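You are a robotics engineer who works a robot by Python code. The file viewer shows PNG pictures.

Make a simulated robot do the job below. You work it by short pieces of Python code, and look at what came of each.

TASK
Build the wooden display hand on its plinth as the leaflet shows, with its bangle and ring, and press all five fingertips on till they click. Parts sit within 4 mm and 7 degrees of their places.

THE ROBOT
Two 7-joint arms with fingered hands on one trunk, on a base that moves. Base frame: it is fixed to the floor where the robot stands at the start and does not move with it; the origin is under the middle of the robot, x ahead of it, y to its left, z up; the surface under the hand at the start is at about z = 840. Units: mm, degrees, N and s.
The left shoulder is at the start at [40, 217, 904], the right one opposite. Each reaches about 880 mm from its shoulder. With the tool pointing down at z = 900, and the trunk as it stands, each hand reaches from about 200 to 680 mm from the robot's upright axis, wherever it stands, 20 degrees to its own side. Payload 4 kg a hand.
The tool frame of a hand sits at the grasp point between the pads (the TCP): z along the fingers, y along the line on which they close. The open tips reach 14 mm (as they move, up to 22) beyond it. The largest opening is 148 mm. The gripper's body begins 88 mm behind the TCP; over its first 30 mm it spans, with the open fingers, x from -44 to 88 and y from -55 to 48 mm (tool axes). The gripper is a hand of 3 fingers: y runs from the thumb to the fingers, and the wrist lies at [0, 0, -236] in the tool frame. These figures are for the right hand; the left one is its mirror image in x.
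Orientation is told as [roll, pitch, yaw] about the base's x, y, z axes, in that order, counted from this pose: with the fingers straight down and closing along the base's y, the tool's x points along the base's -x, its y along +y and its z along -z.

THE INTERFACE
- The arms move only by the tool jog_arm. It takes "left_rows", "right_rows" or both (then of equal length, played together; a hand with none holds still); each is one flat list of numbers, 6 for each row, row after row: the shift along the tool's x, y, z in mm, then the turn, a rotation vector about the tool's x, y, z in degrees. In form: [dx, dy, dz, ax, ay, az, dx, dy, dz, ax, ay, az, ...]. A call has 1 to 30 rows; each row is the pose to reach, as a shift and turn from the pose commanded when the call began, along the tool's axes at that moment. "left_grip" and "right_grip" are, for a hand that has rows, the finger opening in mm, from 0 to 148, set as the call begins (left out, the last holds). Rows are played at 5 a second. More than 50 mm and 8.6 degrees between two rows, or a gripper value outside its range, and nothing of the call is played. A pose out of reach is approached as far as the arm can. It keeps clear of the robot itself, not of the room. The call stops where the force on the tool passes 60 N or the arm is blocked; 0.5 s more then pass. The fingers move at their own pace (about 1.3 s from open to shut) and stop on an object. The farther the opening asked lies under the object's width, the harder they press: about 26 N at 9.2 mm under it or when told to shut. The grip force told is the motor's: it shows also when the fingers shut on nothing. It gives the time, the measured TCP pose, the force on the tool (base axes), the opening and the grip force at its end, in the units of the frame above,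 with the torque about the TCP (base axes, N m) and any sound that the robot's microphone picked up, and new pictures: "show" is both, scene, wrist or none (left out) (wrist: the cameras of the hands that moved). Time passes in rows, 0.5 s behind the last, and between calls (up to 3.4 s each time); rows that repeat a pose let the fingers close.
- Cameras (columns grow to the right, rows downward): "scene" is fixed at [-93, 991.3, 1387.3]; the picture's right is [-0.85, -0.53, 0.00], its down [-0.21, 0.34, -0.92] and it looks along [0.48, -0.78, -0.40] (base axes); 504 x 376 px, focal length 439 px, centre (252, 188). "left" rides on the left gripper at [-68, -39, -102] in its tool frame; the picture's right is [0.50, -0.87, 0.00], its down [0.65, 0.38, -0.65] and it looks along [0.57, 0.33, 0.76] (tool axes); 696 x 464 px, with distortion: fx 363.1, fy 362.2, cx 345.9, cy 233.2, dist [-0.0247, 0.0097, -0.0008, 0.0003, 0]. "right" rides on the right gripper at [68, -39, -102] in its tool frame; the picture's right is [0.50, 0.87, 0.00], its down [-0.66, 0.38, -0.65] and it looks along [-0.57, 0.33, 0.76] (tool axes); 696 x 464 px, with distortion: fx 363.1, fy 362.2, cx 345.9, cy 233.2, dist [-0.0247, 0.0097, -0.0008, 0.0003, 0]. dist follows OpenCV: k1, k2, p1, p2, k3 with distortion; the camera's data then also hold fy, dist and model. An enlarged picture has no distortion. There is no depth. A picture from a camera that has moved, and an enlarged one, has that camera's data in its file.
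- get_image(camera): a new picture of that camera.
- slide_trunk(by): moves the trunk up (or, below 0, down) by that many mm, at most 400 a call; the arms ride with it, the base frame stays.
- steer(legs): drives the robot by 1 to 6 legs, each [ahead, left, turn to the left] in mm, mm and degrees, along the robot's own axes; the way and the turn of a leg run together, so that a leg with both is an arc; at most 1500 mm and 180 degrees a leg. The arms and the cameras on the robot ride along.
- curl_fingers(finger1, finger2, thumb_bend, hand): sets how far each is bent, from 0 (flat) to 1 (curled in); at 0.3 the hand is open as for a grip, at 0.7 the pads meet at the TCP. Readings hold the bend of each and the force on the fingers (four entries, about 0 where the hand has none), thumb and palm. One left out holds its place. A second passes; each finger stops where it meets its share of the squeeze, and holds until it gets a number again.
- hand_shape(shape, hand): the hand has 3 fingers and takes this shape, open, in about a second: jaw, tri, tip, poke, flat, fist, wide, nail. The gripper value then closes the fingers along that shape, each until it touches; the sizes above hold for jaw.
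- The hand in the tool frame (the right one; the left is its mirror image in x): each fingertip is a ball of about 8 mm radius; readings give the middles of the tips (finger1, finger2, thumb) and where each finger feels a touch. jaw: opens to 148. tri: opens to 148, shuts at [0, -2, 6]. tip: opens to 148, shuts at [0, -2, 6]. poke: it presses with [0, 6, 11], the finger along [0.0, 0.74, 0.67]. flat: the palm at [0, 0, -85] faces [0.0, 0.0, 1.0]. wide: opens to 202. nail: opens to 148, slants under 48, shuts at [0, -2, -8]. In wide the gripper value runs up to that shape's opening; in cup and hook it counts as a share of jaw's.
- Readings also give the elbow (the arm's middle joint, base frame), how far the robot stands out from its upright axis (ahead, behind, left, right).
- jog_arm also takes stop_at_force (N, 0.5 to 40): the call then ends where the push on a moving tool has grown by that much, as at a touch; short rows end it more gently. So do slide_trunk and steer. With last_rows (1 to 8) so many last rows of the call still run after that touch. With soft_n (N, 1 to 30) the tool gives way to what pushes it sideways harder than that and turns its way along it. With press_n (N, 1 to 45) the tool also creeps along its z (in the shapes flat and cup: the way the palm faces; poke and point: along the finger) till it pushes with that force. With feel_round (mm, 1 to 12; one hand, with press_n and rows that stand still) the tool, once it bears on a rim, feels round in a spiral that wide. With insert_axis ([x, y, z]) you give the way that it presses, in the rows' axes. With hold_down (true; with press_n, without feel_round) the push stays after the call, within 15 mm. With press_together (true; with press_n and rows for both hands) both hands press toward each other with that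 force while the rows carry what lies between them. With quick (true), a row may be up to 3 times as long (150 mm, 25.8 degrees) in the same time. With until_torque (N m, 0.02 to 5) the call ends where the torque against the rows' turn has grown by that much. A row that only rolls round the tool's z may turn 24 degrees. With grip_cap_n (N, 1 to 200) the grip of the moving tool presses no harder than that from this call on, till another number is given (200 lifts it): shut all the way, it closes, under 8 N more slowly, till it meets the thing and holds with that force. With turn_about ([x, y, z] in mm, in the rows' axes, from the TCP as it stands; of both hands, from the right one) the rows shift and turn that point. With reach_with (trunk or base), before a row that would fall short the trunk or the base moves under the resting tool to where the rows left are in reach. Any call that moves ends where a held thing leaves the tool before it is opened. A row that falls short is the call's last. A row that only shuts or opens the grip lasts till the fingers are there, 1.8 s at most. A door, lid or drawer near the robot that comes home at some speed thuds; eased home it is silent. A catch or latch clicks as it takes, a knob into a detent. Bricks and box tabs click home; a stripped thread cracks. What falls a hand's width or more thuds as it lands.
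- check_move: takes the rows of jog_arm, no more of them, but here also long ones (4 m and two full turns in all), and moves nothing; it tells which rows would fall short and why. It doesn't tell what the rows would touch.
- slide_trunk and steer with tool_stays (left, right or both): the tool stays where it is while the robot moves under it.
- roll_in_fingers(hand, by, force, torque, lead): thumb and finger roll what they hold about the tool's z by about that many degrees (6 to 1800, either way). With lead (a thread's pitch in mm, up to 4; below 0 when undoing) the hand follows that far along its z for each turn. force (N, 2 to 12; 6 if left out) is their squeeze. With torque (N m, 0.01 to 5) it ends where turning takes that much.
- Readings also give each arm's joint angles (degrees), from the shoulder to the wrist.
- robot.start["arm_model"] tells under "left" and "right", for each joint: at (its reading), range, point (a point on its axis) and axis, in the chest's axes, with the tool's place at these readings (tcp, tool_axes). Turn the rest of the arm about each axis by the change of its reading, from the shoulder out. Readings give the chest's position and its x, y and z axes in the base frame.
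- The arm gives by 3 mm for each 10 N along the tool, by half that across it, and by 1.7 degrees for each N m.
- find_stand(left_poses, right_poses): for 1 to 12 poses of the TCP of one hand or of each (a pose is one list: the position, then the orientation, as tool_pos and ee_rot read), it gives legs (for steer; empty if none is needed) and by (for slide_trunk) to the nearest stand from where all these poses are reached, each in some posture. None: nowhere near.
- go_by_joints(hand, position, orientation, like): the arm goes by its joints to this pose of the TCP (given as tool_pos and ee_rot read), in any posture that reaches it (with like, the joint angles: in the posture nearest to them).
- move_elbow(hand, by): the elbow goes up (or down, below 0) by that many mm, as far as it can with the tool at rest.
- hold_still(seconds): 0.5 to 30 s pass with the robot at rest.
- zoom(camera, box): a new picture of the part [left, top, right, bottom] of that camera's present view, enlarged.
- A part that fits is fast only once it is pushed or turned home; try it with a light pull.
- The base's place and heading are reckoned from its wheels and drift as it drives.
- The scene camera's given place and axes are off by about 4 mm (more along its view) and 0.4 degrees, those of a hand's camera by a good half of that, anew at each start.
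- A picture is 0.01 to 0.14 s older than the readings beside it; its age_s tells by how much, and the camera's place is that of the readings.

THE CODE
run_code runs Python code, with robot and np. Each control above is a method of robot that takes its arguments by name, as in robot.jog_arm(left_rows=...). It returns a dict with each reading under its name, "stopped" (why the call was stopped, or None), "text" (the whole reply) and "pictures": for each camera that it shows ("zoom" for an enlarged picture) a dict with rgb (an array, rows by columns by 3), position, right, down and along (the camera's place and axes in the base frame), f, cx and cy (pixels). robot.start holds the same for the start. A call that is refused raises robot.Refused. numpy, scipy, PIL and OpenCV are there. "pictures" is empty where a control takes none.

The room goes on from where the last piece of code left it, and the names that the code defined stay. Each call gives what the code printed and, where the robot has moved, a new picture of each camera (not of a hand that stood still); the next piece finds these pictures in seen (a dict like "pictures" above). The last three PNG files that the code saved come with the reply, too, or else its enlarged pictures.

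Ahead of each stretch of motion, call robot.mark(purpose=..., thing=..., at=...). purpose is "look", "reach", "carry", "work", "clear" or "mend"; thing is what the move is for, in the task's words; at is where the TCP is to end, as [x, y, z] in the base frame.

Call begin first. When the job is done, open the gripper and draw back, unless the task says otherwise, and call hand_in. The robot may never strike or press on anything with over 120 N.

Request:
begin()

```text
The code runs in /workdir/runs/start0.
t: 0.0
left_tool_pos: [305.0, 230.5, 1054.1]
left_ee_rot: [0.0, 0.2, 0.1]
left_force: [0.6, 0.9, 1.0]
left_torque: [-0.04, 0.01, -0.02]
left_gripper_width: 148.0
left_grip_force: 0.1
left_shape: jaw
left_bend: [0.3, 0.3, 0.3]
left_finger forces: [0.0, 0.0, 0.0, 0.0, 0.0, 0.0]
left_fingertips: [[-71.6, 40.9, 6.2], [71.1, 41.4, 5.9], [0.0, -82.7, 5.5]]
left_joint angles: [149.8, 42.8, -95.9, 99.1, -103.8, 154.2, -89.2]
left_elbow: [186.9, 440.7, 1153.3]
right_tool_pos: [376.1, -71.5, 1087.9]
right_ee_rot: [0.0, 0.1, 0.0]
right_force: [0.5, 0.3, 0.2]
right_torque: [0.01, 0.01, 0.01]
right_gripper_width: 147.5
right_grip_force: 0.1
right_shape: jaw
right_bend: [0.3, 0.3, 0.3]
right_finger forces: [0.1, 0.0, 0.0, 0.0, 0.1, 0.1]
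right_fingertips: [[70.6, 40.2, 5.2], [-70.8, 40.2, 6.3], [0.2, -81.9, 5.8]]
right_joint angles: [144.9, 16.0, -95.8, 73.0, -100.7, 148.2, 94.4]
right_elbow: [246.8, -286.9, 1196.8]
trunk travel left (down, up): [-75.0, 431.0]
robot x, y, heading: [3.0, 0.7, 0.0]
stands out: [459.0, 276.0, 514.0, 358.0]
chest position: [3.0, 0.6, 904.1]
chest axes: [[1.0, 0.0, -0.0034], [0.0, 1.0, -0.0008], [0.0034, 0.0008, 1.0]]
at 0 s; pictures: scene, right, left
```

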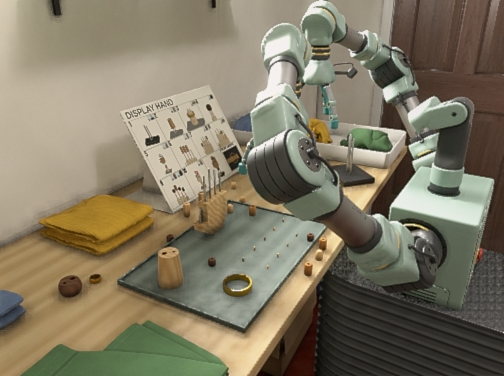

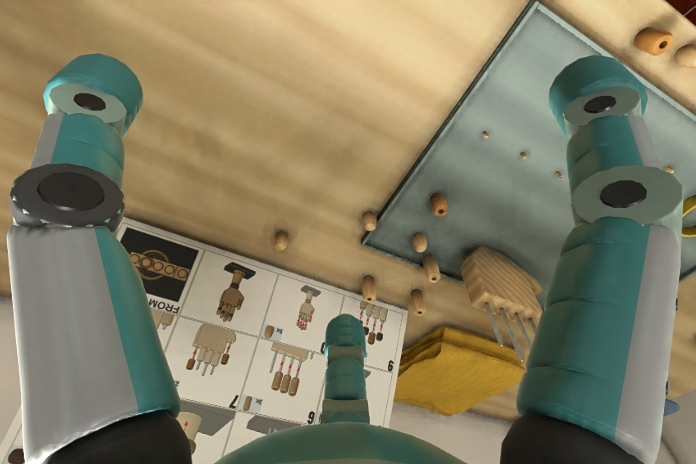

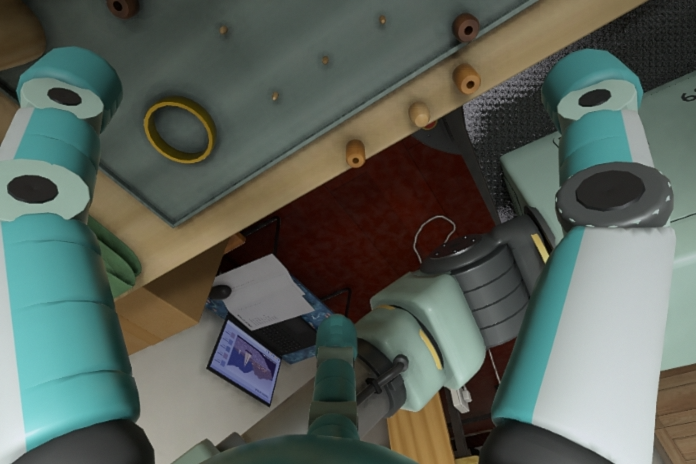

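```python
from PIL import Image
import cv2, os
print(robot.start.keys())
print(robot.start['pictures']['scene'].keys())
def save(p,name):
    Image.fromarray(np.asarray(p['rgb']).astype(np.uint8)).save(name)
r=robot.zoom(camera='scene',box=[115,80,255,215]); save(r['pictures']['zoom'],'a.png')
print(r['pictures']['zoom']['rgb'].shape, {k:v for k,v in r['pictures']['zoom'].items() if k!='rgb'})
r=robot.zoom(camera='scene',box=[140,160,340,310]); save(r['pictures']['zoom'],'b.png')
r=robot.zoom(camera='scene',box=[290,100,420,200]); save(r['pictures']['zoom'],'c.png')
```

```text
dict_keys(['stopped', 'text', 't', 'left_tool_pos', 'left_ee_rot', 'left_force', 'left_torque', 'left_gripper_width', 'left_grip_force', 'left_shape', 'left_bend', 'left_finger forces', 'left_fingertips', 'left_joint angles', 'left_elbow', 'right_tool_pos', 'right_ee_rot', 'right_force', 'right_torque', 'right_gripper_width', 'right_grip_force', 'right_shape', 'right_bend', 'right_finger forces', 'right_fingertips', 'right_joint angles', 'right_elbow', 'trunk travel left (down, up)', 'robot x, y, heading', 'stands out', 'chest position', 'chest axes', 'pictures', 'arm_model'])
dict_keys(['position', 'right', 'down', 'along', 'f', 'cx', 'cy', 'age_s', 'rgb'])
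(376, 504, 3) {'position': array([ -93. ,  991.3, 1387.3]), 'right': array([-0.849 , -0.5284,  0.    ]), 'down': array([-0.2124,  0.3413, -0.9156]), 'along': array([ 0.4838, -0.7774, -0.402 ]), 'f': 1223.9, 'cx': 438.6, 'cy': 300.8, 'age_s': 0.027}
at 0 s; pictures: a.png, b.png, c.png
```

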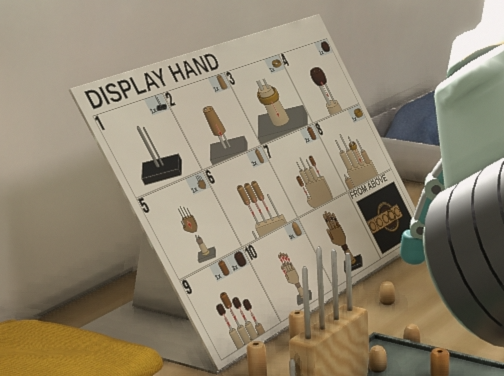

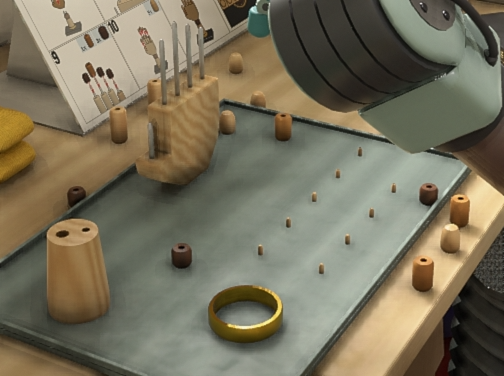

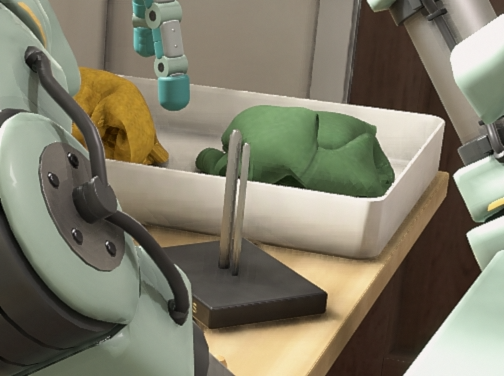

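```python
def zoom(cam,box,name=None):
    r=robot.zoom(camera=cam,box=[float(b) for b in box]); p=r['pictures']['zoom']
    if name: save(p,name)
    return p
def big(p,name,s=2):
    im=Image.fromarray(np.asarray(p['rgb']).astype(np.uint8))
    im.resize((int(im.width*s),int(im.height*s)),Image.LANCZOS).save(name)
p=zoom('scene',[125,95,185,140]); big(p,'a.png')
p=zoom('scene',[170,85,230,130]); big(p,'b.png')
p=zoom('scene',[135,130,195,175]); big(p,'c.png')
```

```text
at 0 s; pictures: a.png, b.png, c.png
```

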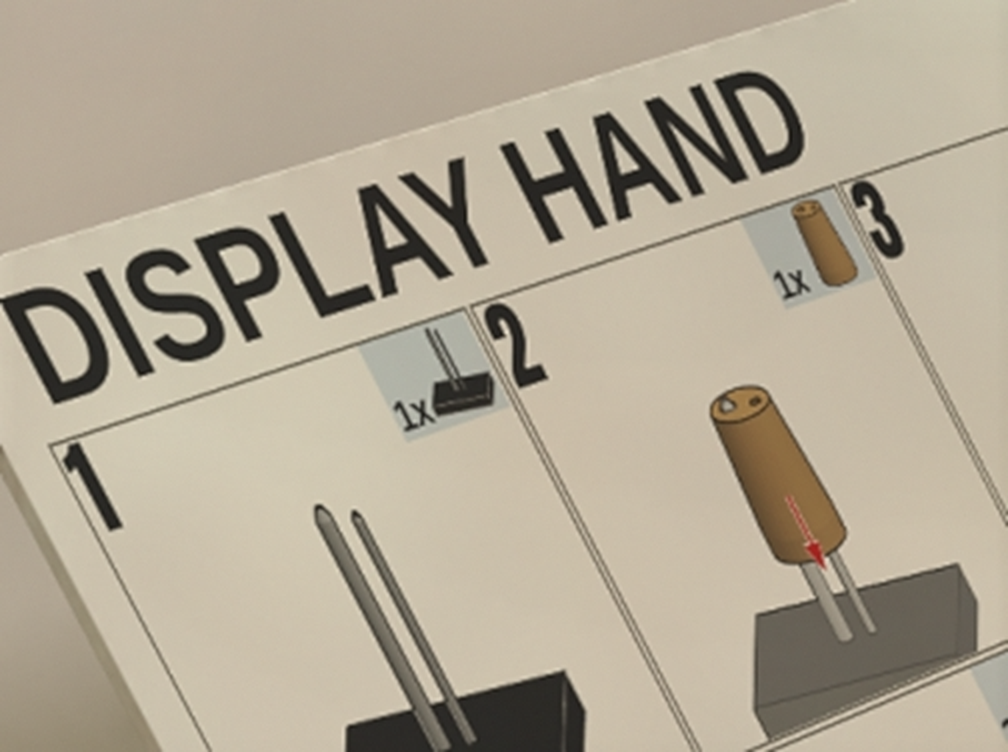

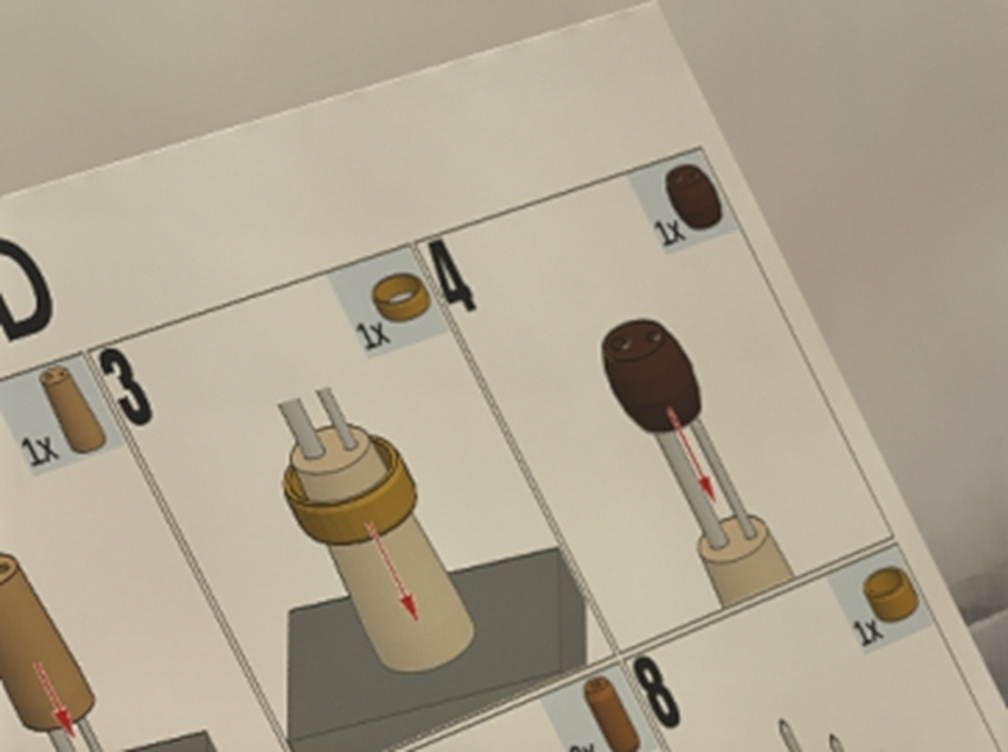

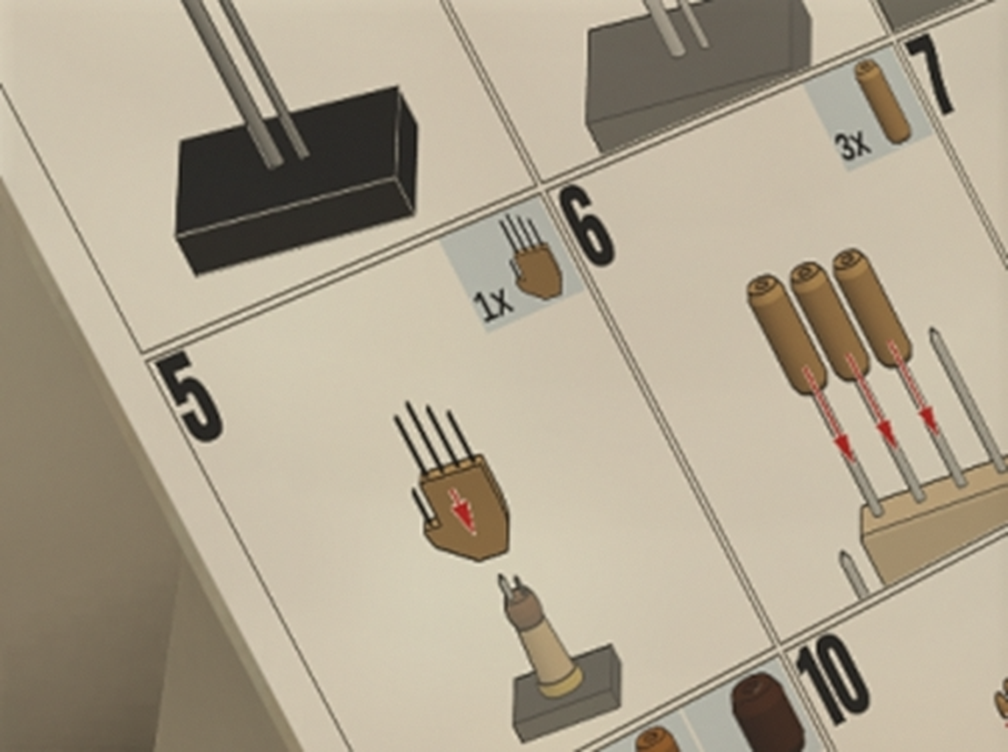

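```python
p=zoom('scene',[185,110,245,155]); big(p,'a.png')
p=zoom('scene',[155,160,215,205]); big(p,'b.png')
p=zoom('scene',[190,135,250,180]); big(p,'c.png')
```

```text
at 0 s; pictures: a.png, b.png, c.png
```

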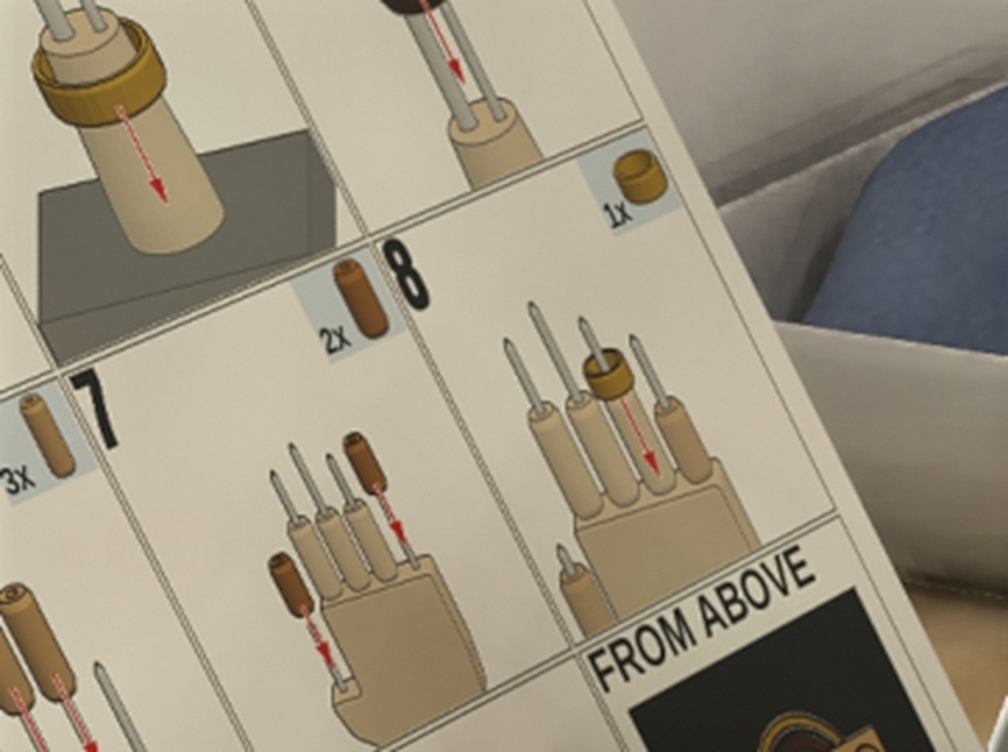

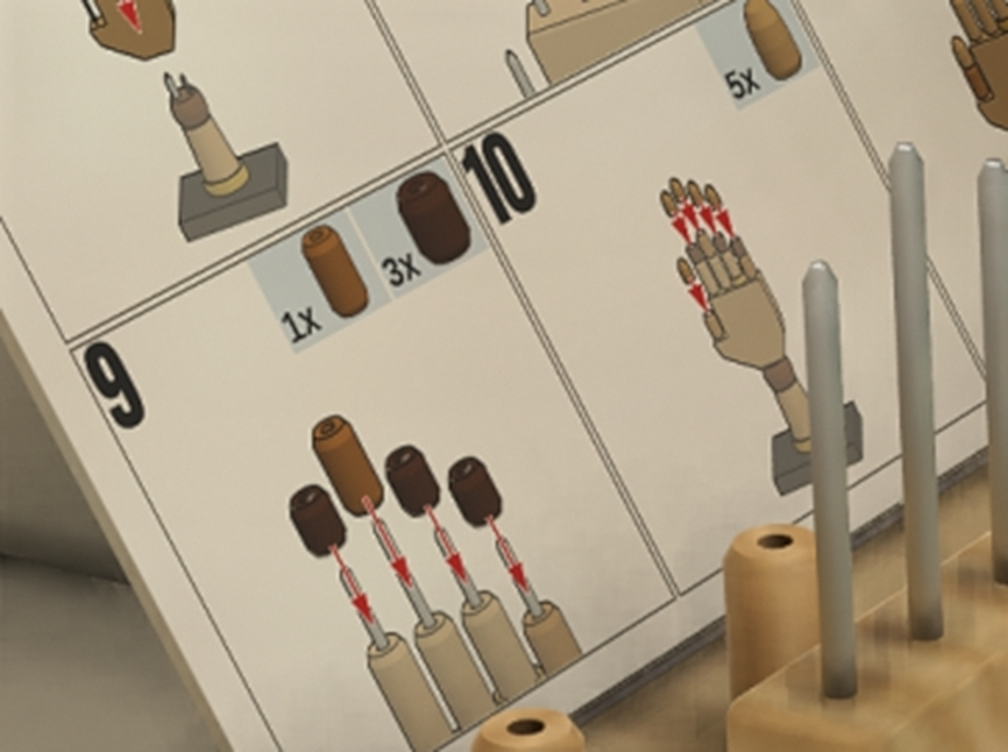

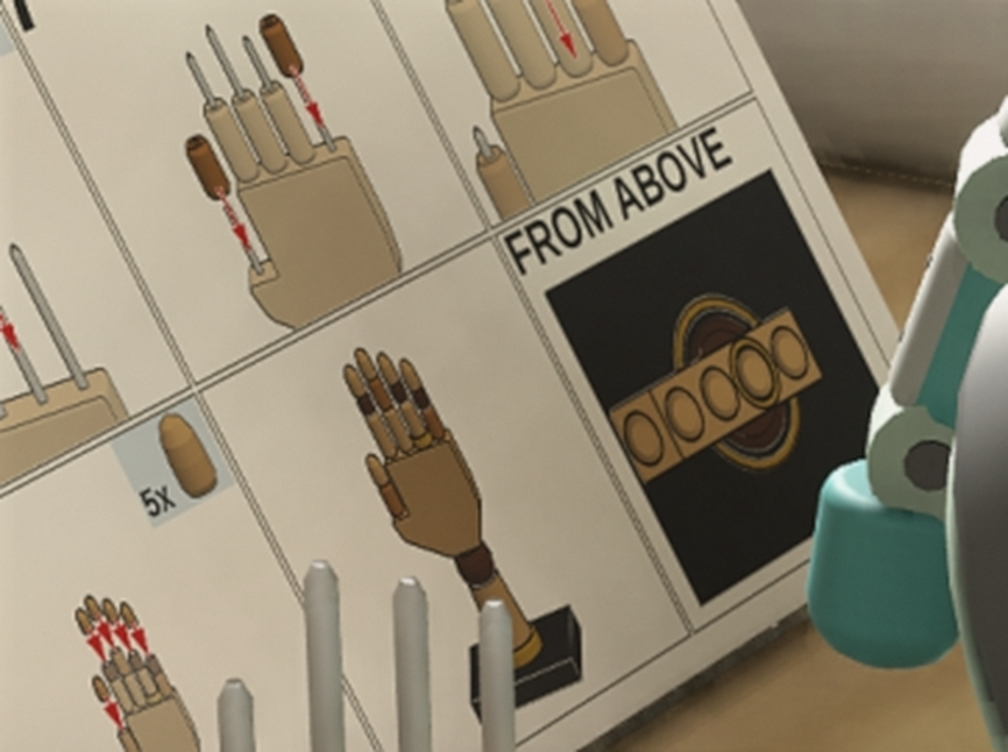

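```python
p=zoom('scene',[165,165,265,240]); big(p,'a.png')
p=zoom('scene',[240,205,340,280]); big(p,'b.png')
p=zoom('scene',[40,225,200,320]); big(p,'c.png')
```

```text
at 0 s; pictures: a.png, b.png, c.png
```

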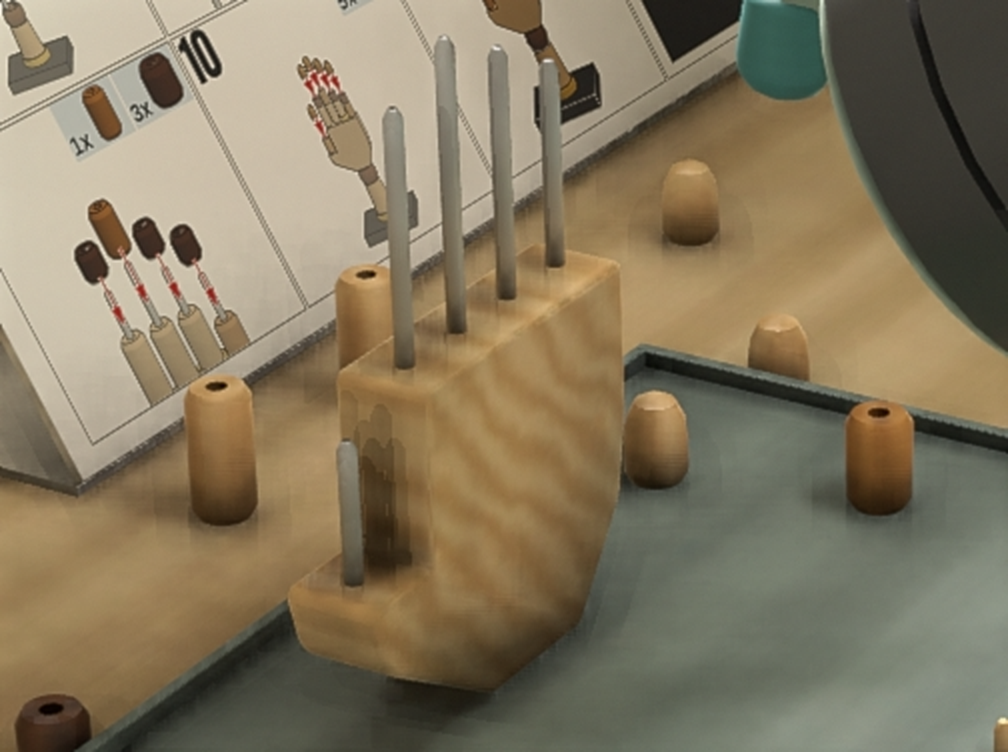

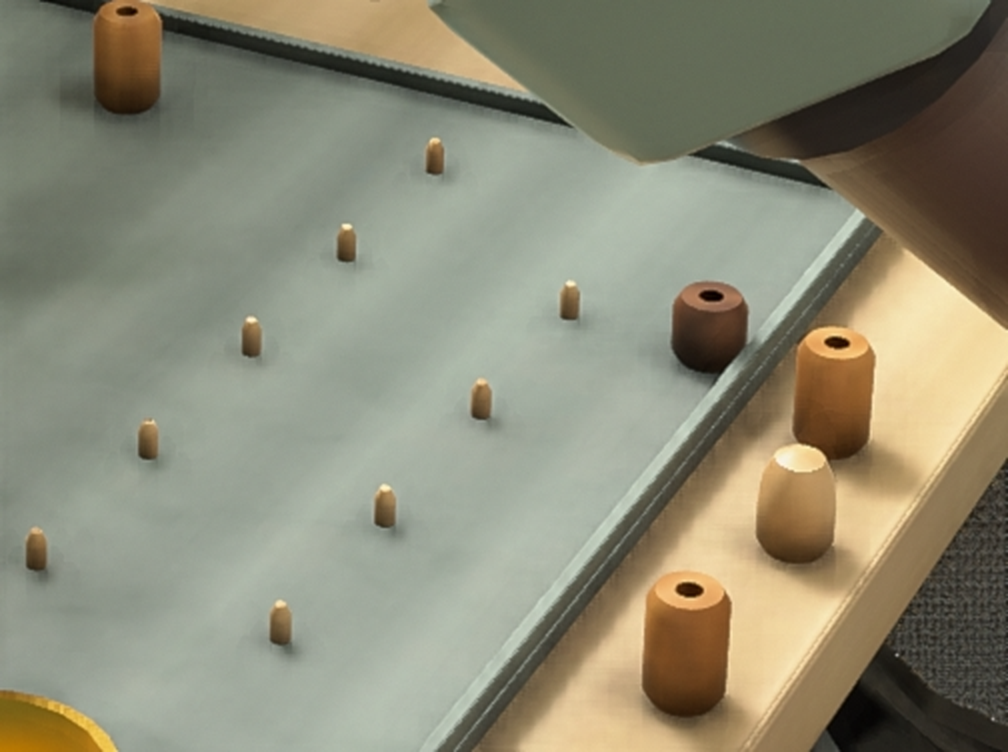

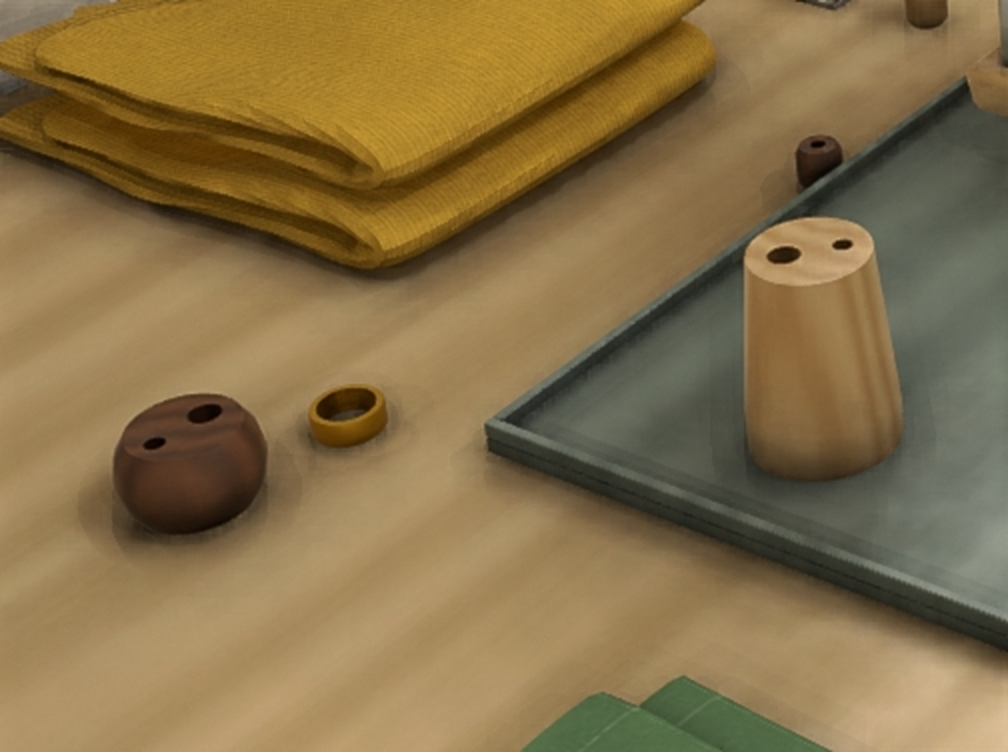

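```python
import pickle
P0={}
for c in ['scene','left','right']:
    r=robot.get_image(camera=c); P0[c]=r['pictures'][c]
    print(c,{k:v for k,v in P0[c].items() if k!='rgb'})
pR1=zoom('right',[340,150,580,370]); big(pR1,'a.png',1.5)
print(pR1['rgb'].shape,{k:v for k,v in pR1.items() if k!='rgb'})
pR2=zoom('right',[460,0,696,200]); big(pR2,'b.png',1.5)
pL1=zoom('left',[80,0,520,230]); big(pL1,'c.png',1.5)
print(robot.start['arm_model'])
```

```text
scene {'position': array([ -93. ,  991.3, 1387.3]), 'right': array([-0.849 , -0.5284,  0.    ]), 'down': array([-0.2124,  0.3413, -0.9156]), 'along': array([ 0.4838, -0.7774, -0.402 ]), 'f': 439.4, 'cx': 252.0, 'cy': 188.0, 'age_s': 0.027}
left {'position': array([ 374.3,  191.8, 1155.6]), 'right': array([-0.4995, -0.8663,  0.0011]), 'down': array([-0.6537,  0.3777,  0.6558]), 'along': array([-0.5686,  0.3269, -0.7549]), 'f': 363.1, 'cx': 345.9, 'cy': 233.2, 'fy': 362.2, 'dist': array([-0.0247,  0.0097, -0.0008,  0.0003,  0.    ]), 'model': 'radial', 'age_s': 0.031}
right {'position': array([ 307. , -111.1, 1190.3]), 'right': array([-5.001e-01,  8.659e-01, -4.000e-04]), 'down': array([0.6562, 0.3792, 0.6524]), 'along': array([ 0.5651,  0.326 , -0.7578]), 'f': 363.1, 'cx': 345.9, 'cy': 233.2, 'fy': 362.2, 'dist': array([-0.0247,  0.0097, -0.0008,  0.0003,  0.    ]), 'model': 'radial', 'age_s': 0.026}
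(460, 696, 3) {'position': array([ 307. , -111.1, 1190.3]), 'right': array([-5.001e-01,  8.659e-01, -4.000e-04]), 'down': array([0.6562, 0.3792, 0.6524]), 'along': array([ 0.5651,  0.326 , -0.7578]), 'f': 749.2, 'cx': 109.9, 'cy': 173.2, 'age_s': 0.026}
{'left': {'at': [149.77, 42.77, -95.92, 99.07, -103.76, 154.18, -89.15], 'range': [[-66.0, 170.0], [-23.0, 147.0], [-147.0, 147.0], [2.0, 144.0], [-164.0, 164.0], [-164.0, 164.0], [-172.0, 172.0]], 'point': [[37.0, 145.7, 1.1], [37.0, 215.8, 1.1], [77.2, 290.2, 70.8], [184.0, 441.7, 249.4], [229.3, 384.8, 308.6], [298.1, 228.3, 389.0], [298.4, 228.3, 334.0]], 'axis': [[0.0, -1.0, -0.0008], [-0.8657, -0.0004, 0.5006], [-0.3675, -0.6786, -0.636], [0.826, 0.0762, -0.5586], [-0.3642, 0.8284, -0.4256], [0.0097, 0.8654, 0.501], [-0.0042, -0.0009, 1.0]], 'slides': [False, False, False, False, False, False, False], 'tcp': [299.1, 228.5, 153.3], 'tool_axes': [[-1.0, -0.0013, -0.0042], [-0.0013, 1.0, 0.0009], [0.0042, 0.0009, -1.0]]}, 'right': {'at': [144.9, 15.97, -95.84, 73.0, -100.66, 148.22, 94.44], 'range': [[-66.0, 170.0], [-23.0, 147.0], [-147.0, 147.0], [2.0, 144.0], [-164.0, 164.0], [-164.0, 164.0], [-172.0, 172.0]], 'point': [[37.0, -147.1, 0.8], [37.0, -217.3, 0.8], [97.3, -247.5, 87.1], [245.1, -289.3, 293.7], [293.6, -231.5, 349.5], [367.3, -74.0, 423.2], [367.6, -73.9, 368.2]], 'axis': [[0.0, -1.0, -0.0008], [0.8201, 0.0005, -0.5723], [0.5502, -0.2758, 0.7882], [-0.7998, 0.0974, 0.5924], [0.3905, 0.8338, 0.3902], [-0.0645, 0.8639, -0.4996], [0.0053, 0.0011, -1.0]], 'slides': [False, False, False, False, False, False, False], 'tcp': [368.6, -73.7, 187.6], 'tool_axes': [[-1.0, -0.0002, -0.0053], [-0.0002, 1.0, 0.0011], [0.0053, 0.0011, -1.0]]}}
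at 0 s; pictures: a.png, b.png, c.png
```

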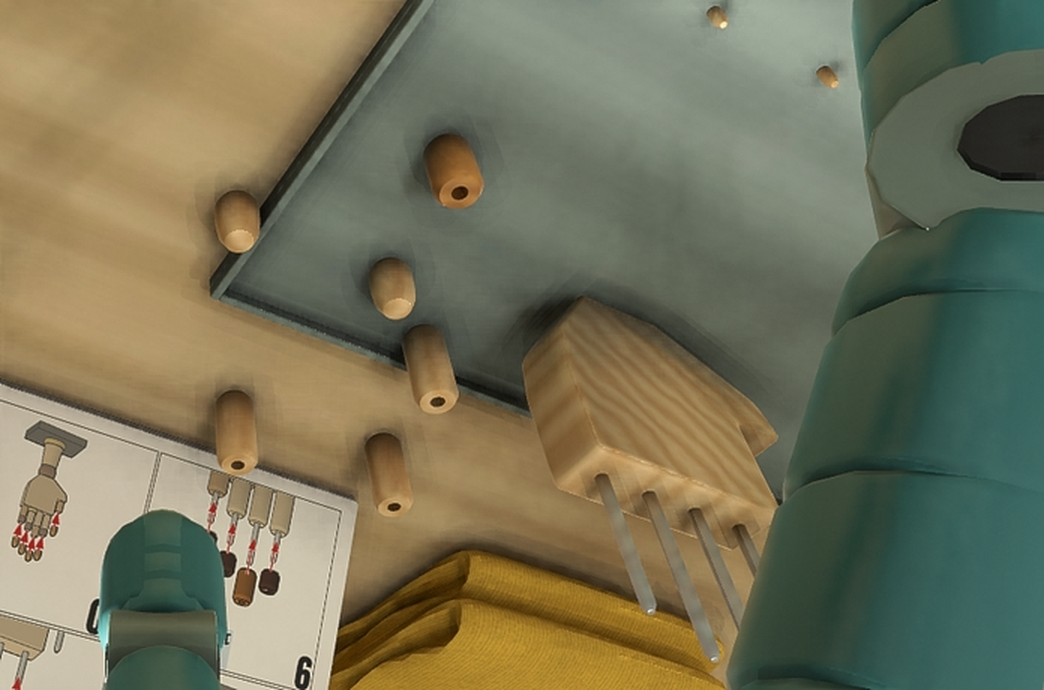

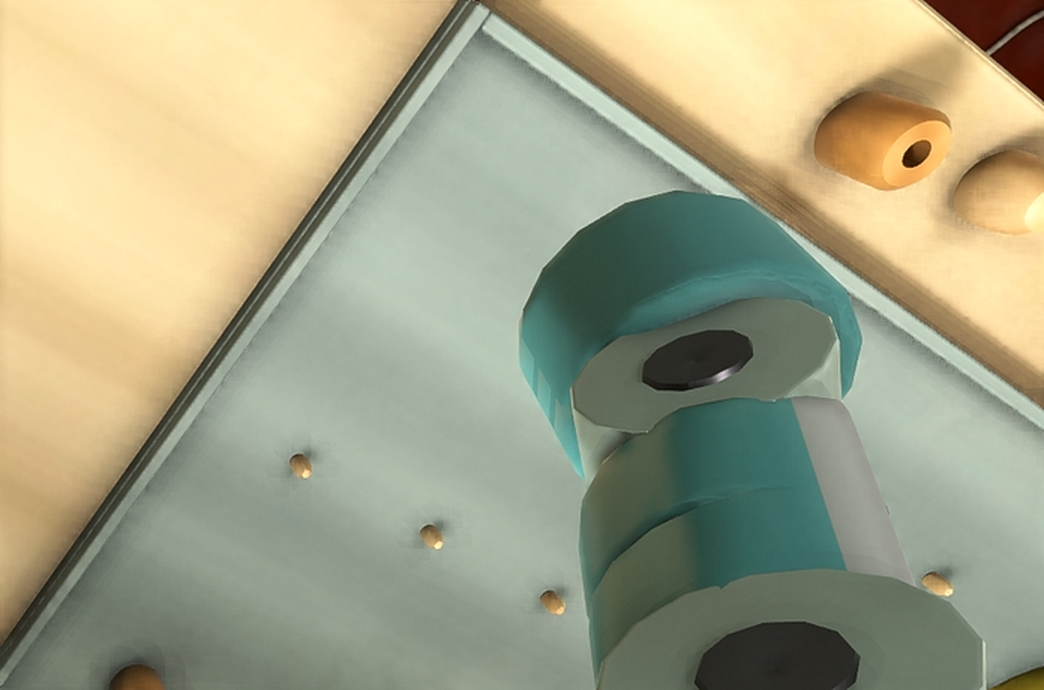

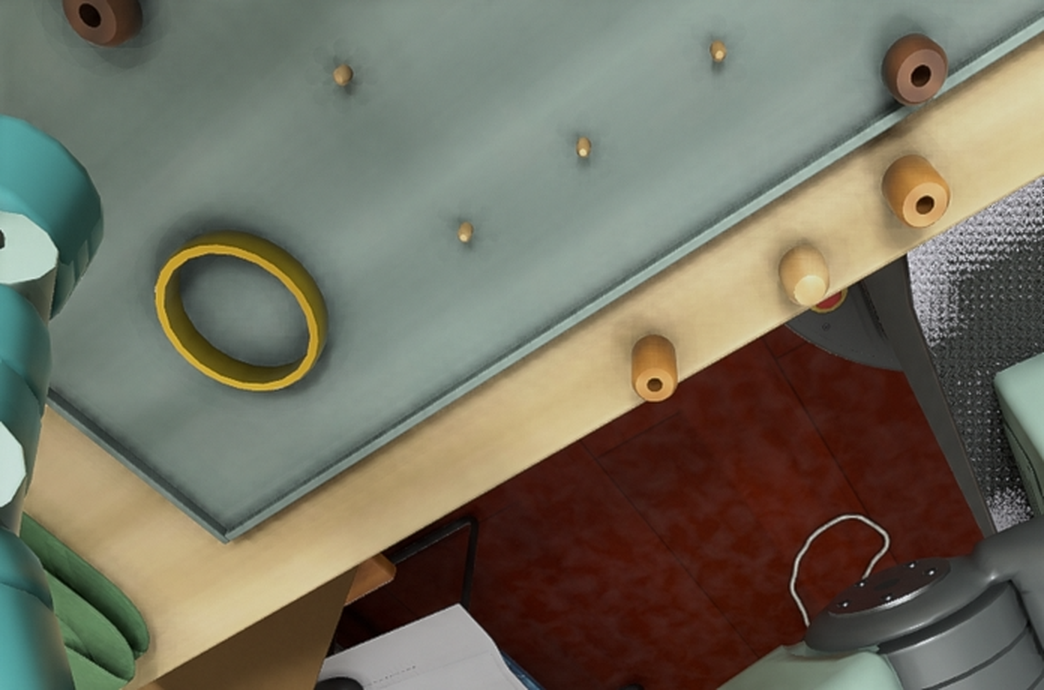

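```python
lib = r'''
import numpy as np, cv2
from PIL import Image, ImageDraw
from scipy.spatial.transform import Rotation as Rot
from scipy.optimize import least_squares
def camR(p): 
    M=np.array([p['right'],p['down'],p['along']],float).T
    u,s,vt=np.linalg.svd(M); return u@vt
def ray(p,uv):
    u,v=uv
    if p.get('dist') is not None:
        K=np.array([[p['f'],0,p['cx']],[0,p['fy'],p['cy']],[0,0,1]])
        x,y=cv2.undistortPoints(np.array([[[u,v]]],float),K,np.array(p['dist'],float))[0,0]
    else:
        x=(u-p['cx'])/p['f']; y=(v-p['cy'])/p['f']
    d=camR(p)@np.array([x,y,1.]); return np.array(p['position'],float), d/np.linalg.norm(d)
def proj(p,X):
    X=np.atleast_2d(np.array(X,float)); q=(X-np.array(p['position']))@camR(p)
    x=q[:,0]/q[:,2]; y=q[:,1]/q[:,2]
    fy=p['f']
    if p.get('dist') is not None:
        k1,k2,p1,p2,k3=p['dist']; r2=x*x+y*y; g=1+k1*r2+k2*r2*r2
        x,y=x*g+2*p1*x*y+p2*(r2+2*x*x), y*g+p1*(r2+2*y*y)+2*p2*x*y; fy=p['fy']
    return np.c_[p['f']*x+p['cx'],fy*y+p['cy']]
def onz(p,uv,z):
    o,d=ray(p,uv); return o+d*(z-o[2])/d[2]
def tri(obs):
    A=np.zeros((3,3)); b=np.zeros(3); rs=[ray(p,uv) for p,uv in obs]
    for o,d in rs:
        M=np.eye(3)-np.outer(d,d); A+=M; b+=M@o
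    X=np.linalg.solve(A,b)
    return X,[round(float(np.linalg.norm(np.cross(X-o,d))),2) for o,d in rs]
R0=np.diag([-1.,1.,-1.])
def rpy2R(rpy): return Rot.from_euler('xyz',rpy,degrees=True).as_matrix()@R0
def R2rpy(R): return Rot.from_matrix(R@R0.T).as_euler('xyz',degrees=True)
def Rz(a): return Rot.from_euler('z',a,degrees=True).as_matrix()
def Ry(a): return Rot.from_euler('y',a,degrees=True).as_matrix()
def Rx(a): return Rot.from_euler('x',a,degrees=True).as_matrix()
'''
open('lib.py','w').write(lib); exec(lib)
np.set_printoptions(precision=2,suppress=True,linewidth=150)
pS1=zoom('scene',[165,165,265,240]); pS2=zoom('scene',[240,205,340,280]); pS3=zoom('scene',[40,225,200,320])
def h(u,v,s): return ((u+0.5)/s-0.5,(v+0.5)/s-0.5)
print('M1',tri([(pS1,h(879,412,2)),(pR1,h(459,193,1.5))]))
print('L1',tri([(pS1,h(218,386,2)),(pR1,h(394,507,1.5))]))
print('L2',tri([(pS1,h(367,274,2)),(pR1,h(237,465,1.5))]))
print('T2',tri([(pS1,h(778,321,2)),(pR1,h(239,240,1.5))]))
print('T3',tri([(pS1,h(656,401,2)),(pR1,h(397,308,1.5))]))
print('little tip',tri([(pS1,h(548,61,2)),(pR1,h(651,611,1.5))]))
print('ring tip',tri([(pS1,h(498,47,2)),(pR1,h(714,659,1.5))]))
print('little base',tri([(pS1,h(556,262,2)),(pR1,h(601,479,1.5))]))
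print('M2',tri([(pS2,h(836,343,2)),(pR2,h(916,153,1.5)),(pL1,h(925,204,1.5))]))
print('M3',tri([(pS2,h(689,589,2)),(pL1,h(654,384,1.5))]))
print('DC',tri([(pS2,h(711,295,2)),(pL1,h(920,75,1.5))]))
print('T4',tri([(pS2,h(799,457,2)),(pL1,h(808,290,1.5))]))
print('peg',tri([(pS2,h(281,603,2)),(pL1,h(465,237,1.5))]))
print('tray corner',tri([(pS1,h(643,347,2)),(pR1,h(212,297,1.5))]))
for n,uv in dict(ball=(190,427),ring=(348,402),fore=(809,250),DA=(818,144)).items():
    print(n,[onz(pS3,h(*uv,2),z) for z in (850,880,920)])
pS4=zoom('scene',[310,120,390,200]); big(pS4,'a.png')
pS5=zoom('scene',[140,235,270,315]); big(pS5,'b.png')
```

```text
M1 (array([462.6 ,  98.57, 873.99]), [1.16, 1.16])
L1 (array([614.77, 185.92, 878.26]), [0.46, 0.46])
L2 (array([624.94, 108.45, 878.74]), [0.27, 0.27])
T2 (array([526.87,  47.98, 864.49]), [0.43, 0.43])
T3 (array([521.22, 117.17, 869.67]), [0.79, 0.79])
little tip (array([505.1 , 181.75, 992.15]), [0.09, 0.09])
ring tip (array([ 504.  ,  203.16, 1003.14]), [0.08, 0.08])
little base (array([505.19, 181.68, 938.79]), [0.57, 0.57])
M2 (array([239.24, 152.65, 865.71]), [4.6, 1.98, 3.55])
M3 (array([224.13, 264.14, 867.02]), [4.23, 4.23])
DC (array([275.06, 142.69, 863.36]), [4.08, 4.08])
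T4 (array([227.78, 198.62, 863.25]), [4.29, 4.29])
peg (array([303.57, 296.8 , 855.28]), [3.53, 3.53])
tray corner (array([565.41,  60.36, 852.25]), [1.06, 1.06])
ball [array([621.15, 551.58, 850.  ]), array([581.27, 576.13, 880.  ]), array([528.11, 608.87, 920.  ])]
ring [array([588.58, 514.93, 850.  ]), array([550.53, 541.53, 880.  ]), array([499.79, 576.99, 920.  ])]
fore [array([522.51, 363.34, 850.  ]), array([488.15, 398.4 , 880.  ]), array([442.32, 445.15, 920.  ])]
DA [array([571.33, 303.56, 850.  ]), array([534.24, 341.96, 880.  ]), array([484.78, 393.16, 920.  ])]
at 0 s; pictures: a.png, b.png
```

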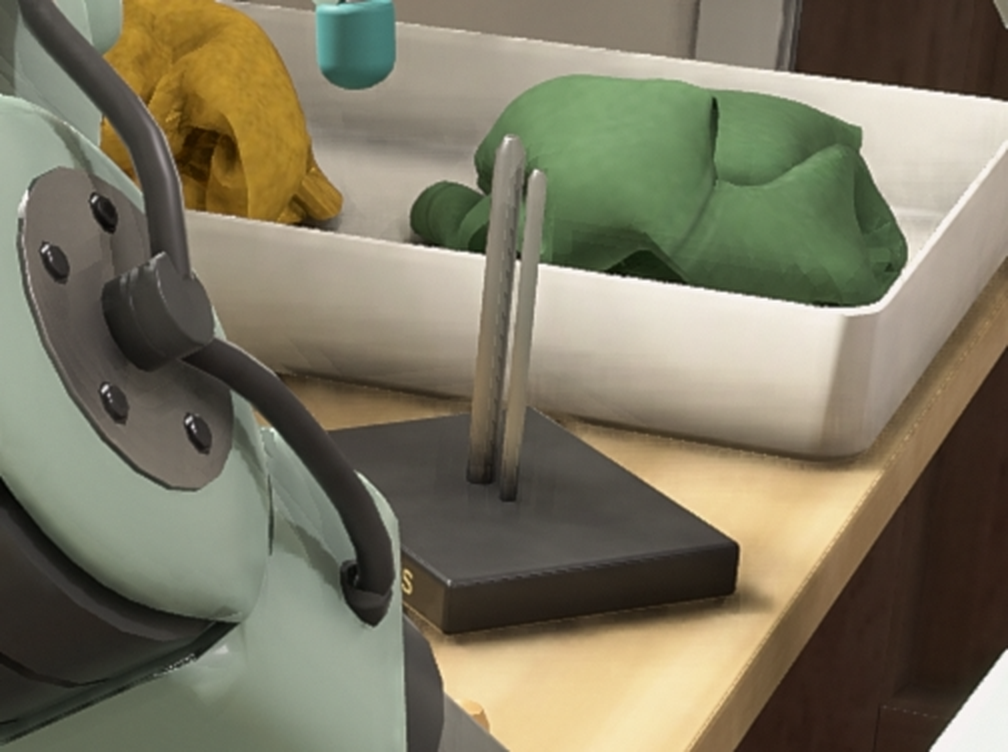

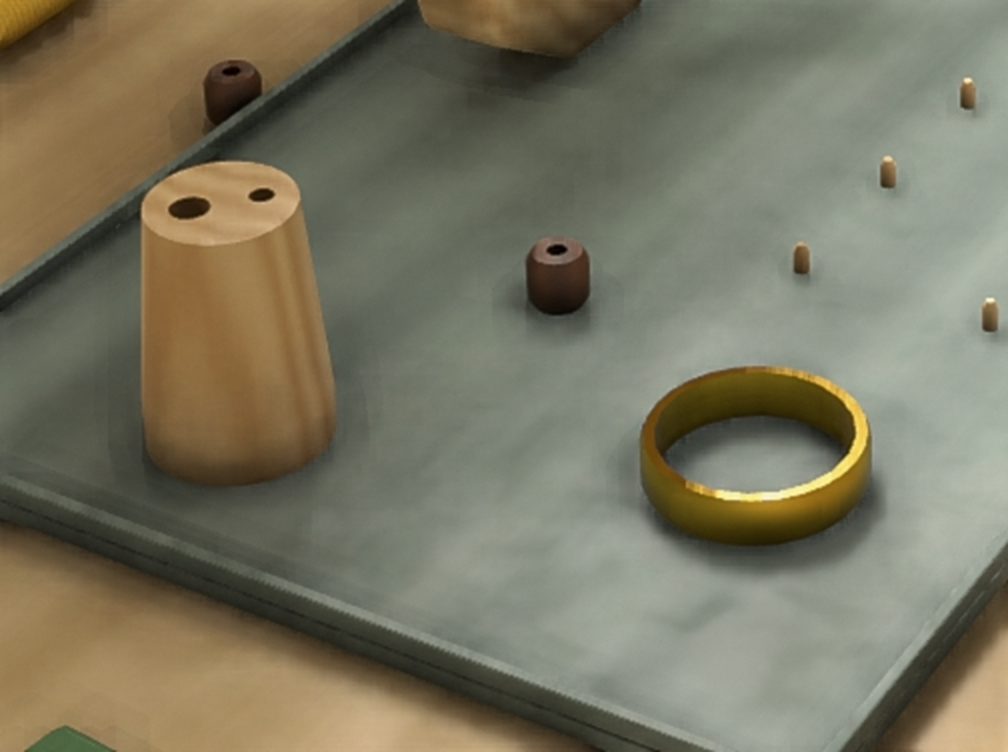

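```python
for n,uv in dict(c_front_bot=(444,632),c_right_bot=(738,592)).items(): print(n,onz(pS4,h(*uv,2),840))
for z in (858,860,862):
  print(z)
  for n,uv in dict(c_front=(446,586),c_right=(738,543),c_back=(531,407),thick=(480,480),thin=(508,498)).items(): print('  ',n,onz(pS4,h(*uv,2),z))
def vert(p,uv,xy):
    o,d=ray(p,uv); t=((np.array(xy[:2])-o[:2])@d[:2])/(d[:2]@d[:2]); return o+t*d
b=onz(pS4,h(480,480,2),860); print(vert(pS4,h(511,135,2),b))
b=onz(pS4,h(508,498,2),860); print(vert(pS4,h(538,170,2),b))
print('T5',onz(pS4,h(470,706,2),864))
print('tabledge',onz(pS4,h(700,735,2),840),onz(pS4,h(1000,275,2),840))
print('tub',onz(pS4,h(850,457,2),840),onz(pS4,h(280,372,2),840))
# forearm
for n,uv in dict(l=(146,440),r=(335,420),f=(232,484)).items(): print('fore',n,onz(pS5,h(*uv,2),845))
for z in (905,910,915,920):
  print(z,[onz(pS5,h(*uv,2),z) for uv in [(189,208),(261,195),(221,203)]])
print('bangle',[onz(pS5,h(*uv,2),858) for uv in [(642,440),(870,430),(757,367),(757,500)]])
print('DB',onz(pS5,h(557,249,2),863))
print('ball',[onz(pS3,h(*uv,2),872) for uv in [(154,443),(205,412)]], onz(pS3,h(190,533,2),840))
print(robot.start['text'][:200])
```

```text
c_front_bot [ 327.16 -222.96  840.  ]
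c_right_bot [ 255.06 -307.67  840.  ]
858
   c_front [ 326.61 -219.22  858.  ]
   c_right [ 256.73 -306.43  858.  ]
   c_back [ 361.64 -395.05  858.  ]
   thick [ 351.28 -315.73  858.  ]
   thin [ 336.96 -304.65  858.  ]
860
   c_front [ 325.03 -214.65  860.  ]
   c_right [ 255.4  -301.53  860.  ]
   c_back [ 359.92 -389.81  860.  ]
   thick [ 349.61 -310.79  860.  ]
   thin [ 335.34 -299.75  860.  ]
862
   c_front [ 323.44 -210.08  862.  ]
   c_right [ 254.08 -296.62  862.  ]
   c_back [ 358.2  -384.57  862.  ]
   thick [ 347.93 -305.85  862.  ]
   thin [ 333.71 -294.86  862.  ]
[ 350.02 -310.65  984.49]
[ 335.88 -299.57  977.48]
T5 [ 281.43 -120.51  864.  ]
tabledge [ 229.58 -188.79  840.  ] [ 267.23 -693.61  840.  ]
tub [ 259.53 -453.77  840.  ] [ 473.01 -427.99  840.  ]
fore l [465.17 457.13 845.  ]
fore r [428.43 423.76 845.  ]
fore f [432.98 459.53 845.  ]
905 [array([464.3 , 434.37, 905.  ]), array([452.49, 419.48, 905.  ]), array([458.81, 428.06, 905.  ])]
910 [array([458.52, 440.14, 910.  ]), array([446.83, 425.4 , 910.  ]), array([453.09, 433.9 , 910.  ])]
915 [array([452.75, 445.91, 915.  ]), array([441.18, 431.33, 915.  ]), array([447.37, 439.74, 915.  ])]
920 [array([446.97, 451.69, 920.  ]), array([435.52, 437.26, 920.  ]), array([441.65, 445.58, 920.  ])]
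bangle [array([342.83, 402.12, 858.  ]), array([295.03, 367.27, 858.  ]), array([335.59, 359.3 , 858.  ]), array([303.62, 407.38, 858.  ])]
DB [410.67 347.44 863.  ]
ball [array([594.29, 580.9 , 872.  ]), array([594.65, 561.92, 872.  ])] [586.88 579.68 840.  ]
t: 0.0
left_tool_pos: [305.0, 230.5, 1054.1]
left_ee_rot: [0.0, 0.2, 0.1]
left_force: [0.6, 0.9, 1.0]
left_torque: [-0.04, 0.01, -0.02]
left_gripper_width: 148.0
left_grip_force: 0.1
left_shape: jaw
l
at 0 s; pictures: none, as the robot has not moved
```

```python
import time
AM=robot.start['arm_model']
lib2=r'''
def fk(hand,q,chest=None,full=False):
    m=AM[hand]; R=np.eye(3); t=np.zeros(3); pts=[]
    for i in range(7):
        p=np.array(m['point'][i]); a=np.array(m['axis'][i]); a=a/np.linalg.norm(a)
        pts.append(R@p+t)
        Ri=Rot.from_rotvec(a*np.radians(q[i]-m['at'][i])).as_matrix()
        t=R@(p-Ri@p)+t; R=R@Ri
    P=R@np.array(m['tcp'])+t; Rt=R@np.array(m['tool_axes']).T
    if chest is not None:
        P=chest[1]@P+chest[0]; Rt=chest[1]@Rt; pts=[chest[1]@p+chest[0] for p in pts]
    return (P,Rt,np.array(pts)) if full else (P,Rt)
def ik(hand,P,R,chest,q0,w=0.02):
    rg=np.array(AM[hand]['range']); q0=np.clip(np.array(q0,float),rg[:,0]+2.1,rg[:,1]-2.1)
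    def f(q):
        p,r=fk(hand,q,chest)
        return np.r_[p-P,Rot.from_matrix(r@R.T).as_rotvec()*300,w*(q-q0)]
    s=least_squares(f,q0,bounds=(rg[:,0]+2,rg[:,1]-2),max_nfev=60)
    e=f(s.x); return s.x,np.linalg.norm(e[:6])
'''
open('lib2.py','w').write(lib2); exec(lib2)
ch0=(np.array(robot.start['chest position']),np.array(robot.start['chest axes']).T)
print(fk('left',robot.start['left_joint angles'],ch0,True))
for poses in ([[594,571,855,0,0,0],[343,-305,1000,0,0,0]],[[594,571,855,0,0,0],[343,-305,1180,0,0,0],[625,108,870,0,0,0],[224,264,860,0,0,0]],[[343,-305,1180,0,0,0],[625,108,870,0,0,0],[224,264,860,0,0,0]]):
    r=robot.find_stand(left_poses=poses); print(r['text'])
print('T1',tri([(pS1,h(690,166,2)),(P0['right'],(281,246))]))
print('L3',onz(pR1,h(438,401,1.5),883))
```

```text
(array([ 302.5 ,  229.39, 1056.3 ]), array([[-1., -0.,  0.],
       [-0.,  1.,  0.],
       [-0.,  0., -1.]]), array([[  40.  ,  146.3 ,  904.96],
       [  40.  ,  216.4 ,  904.9 ],
       [  80.38,  290.9 ,  974.39],
       [ 187.65,  442.65, 1152.5 ],
       [ 233.09,  385.79, 1211.63],
       [ 302.07,  229.35, 1292.  ],
       [ 302.24,  229.32, 1237.  ]]))
legs: [[0.0, 75.0, 0.0], [0.0, 0.0, -60.0]]
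by: 200.0
legs: None
by: None
legs: [[75.0, -225.0, 0.0], [0.0, 0.0, -15.0]]
by: 100.0
T1 (array([608.01, -29.21, 865.26]), [0.84, 0.84])
L3 [546.05 154.27 883.  ]
at 0 s; pictures: scene
```

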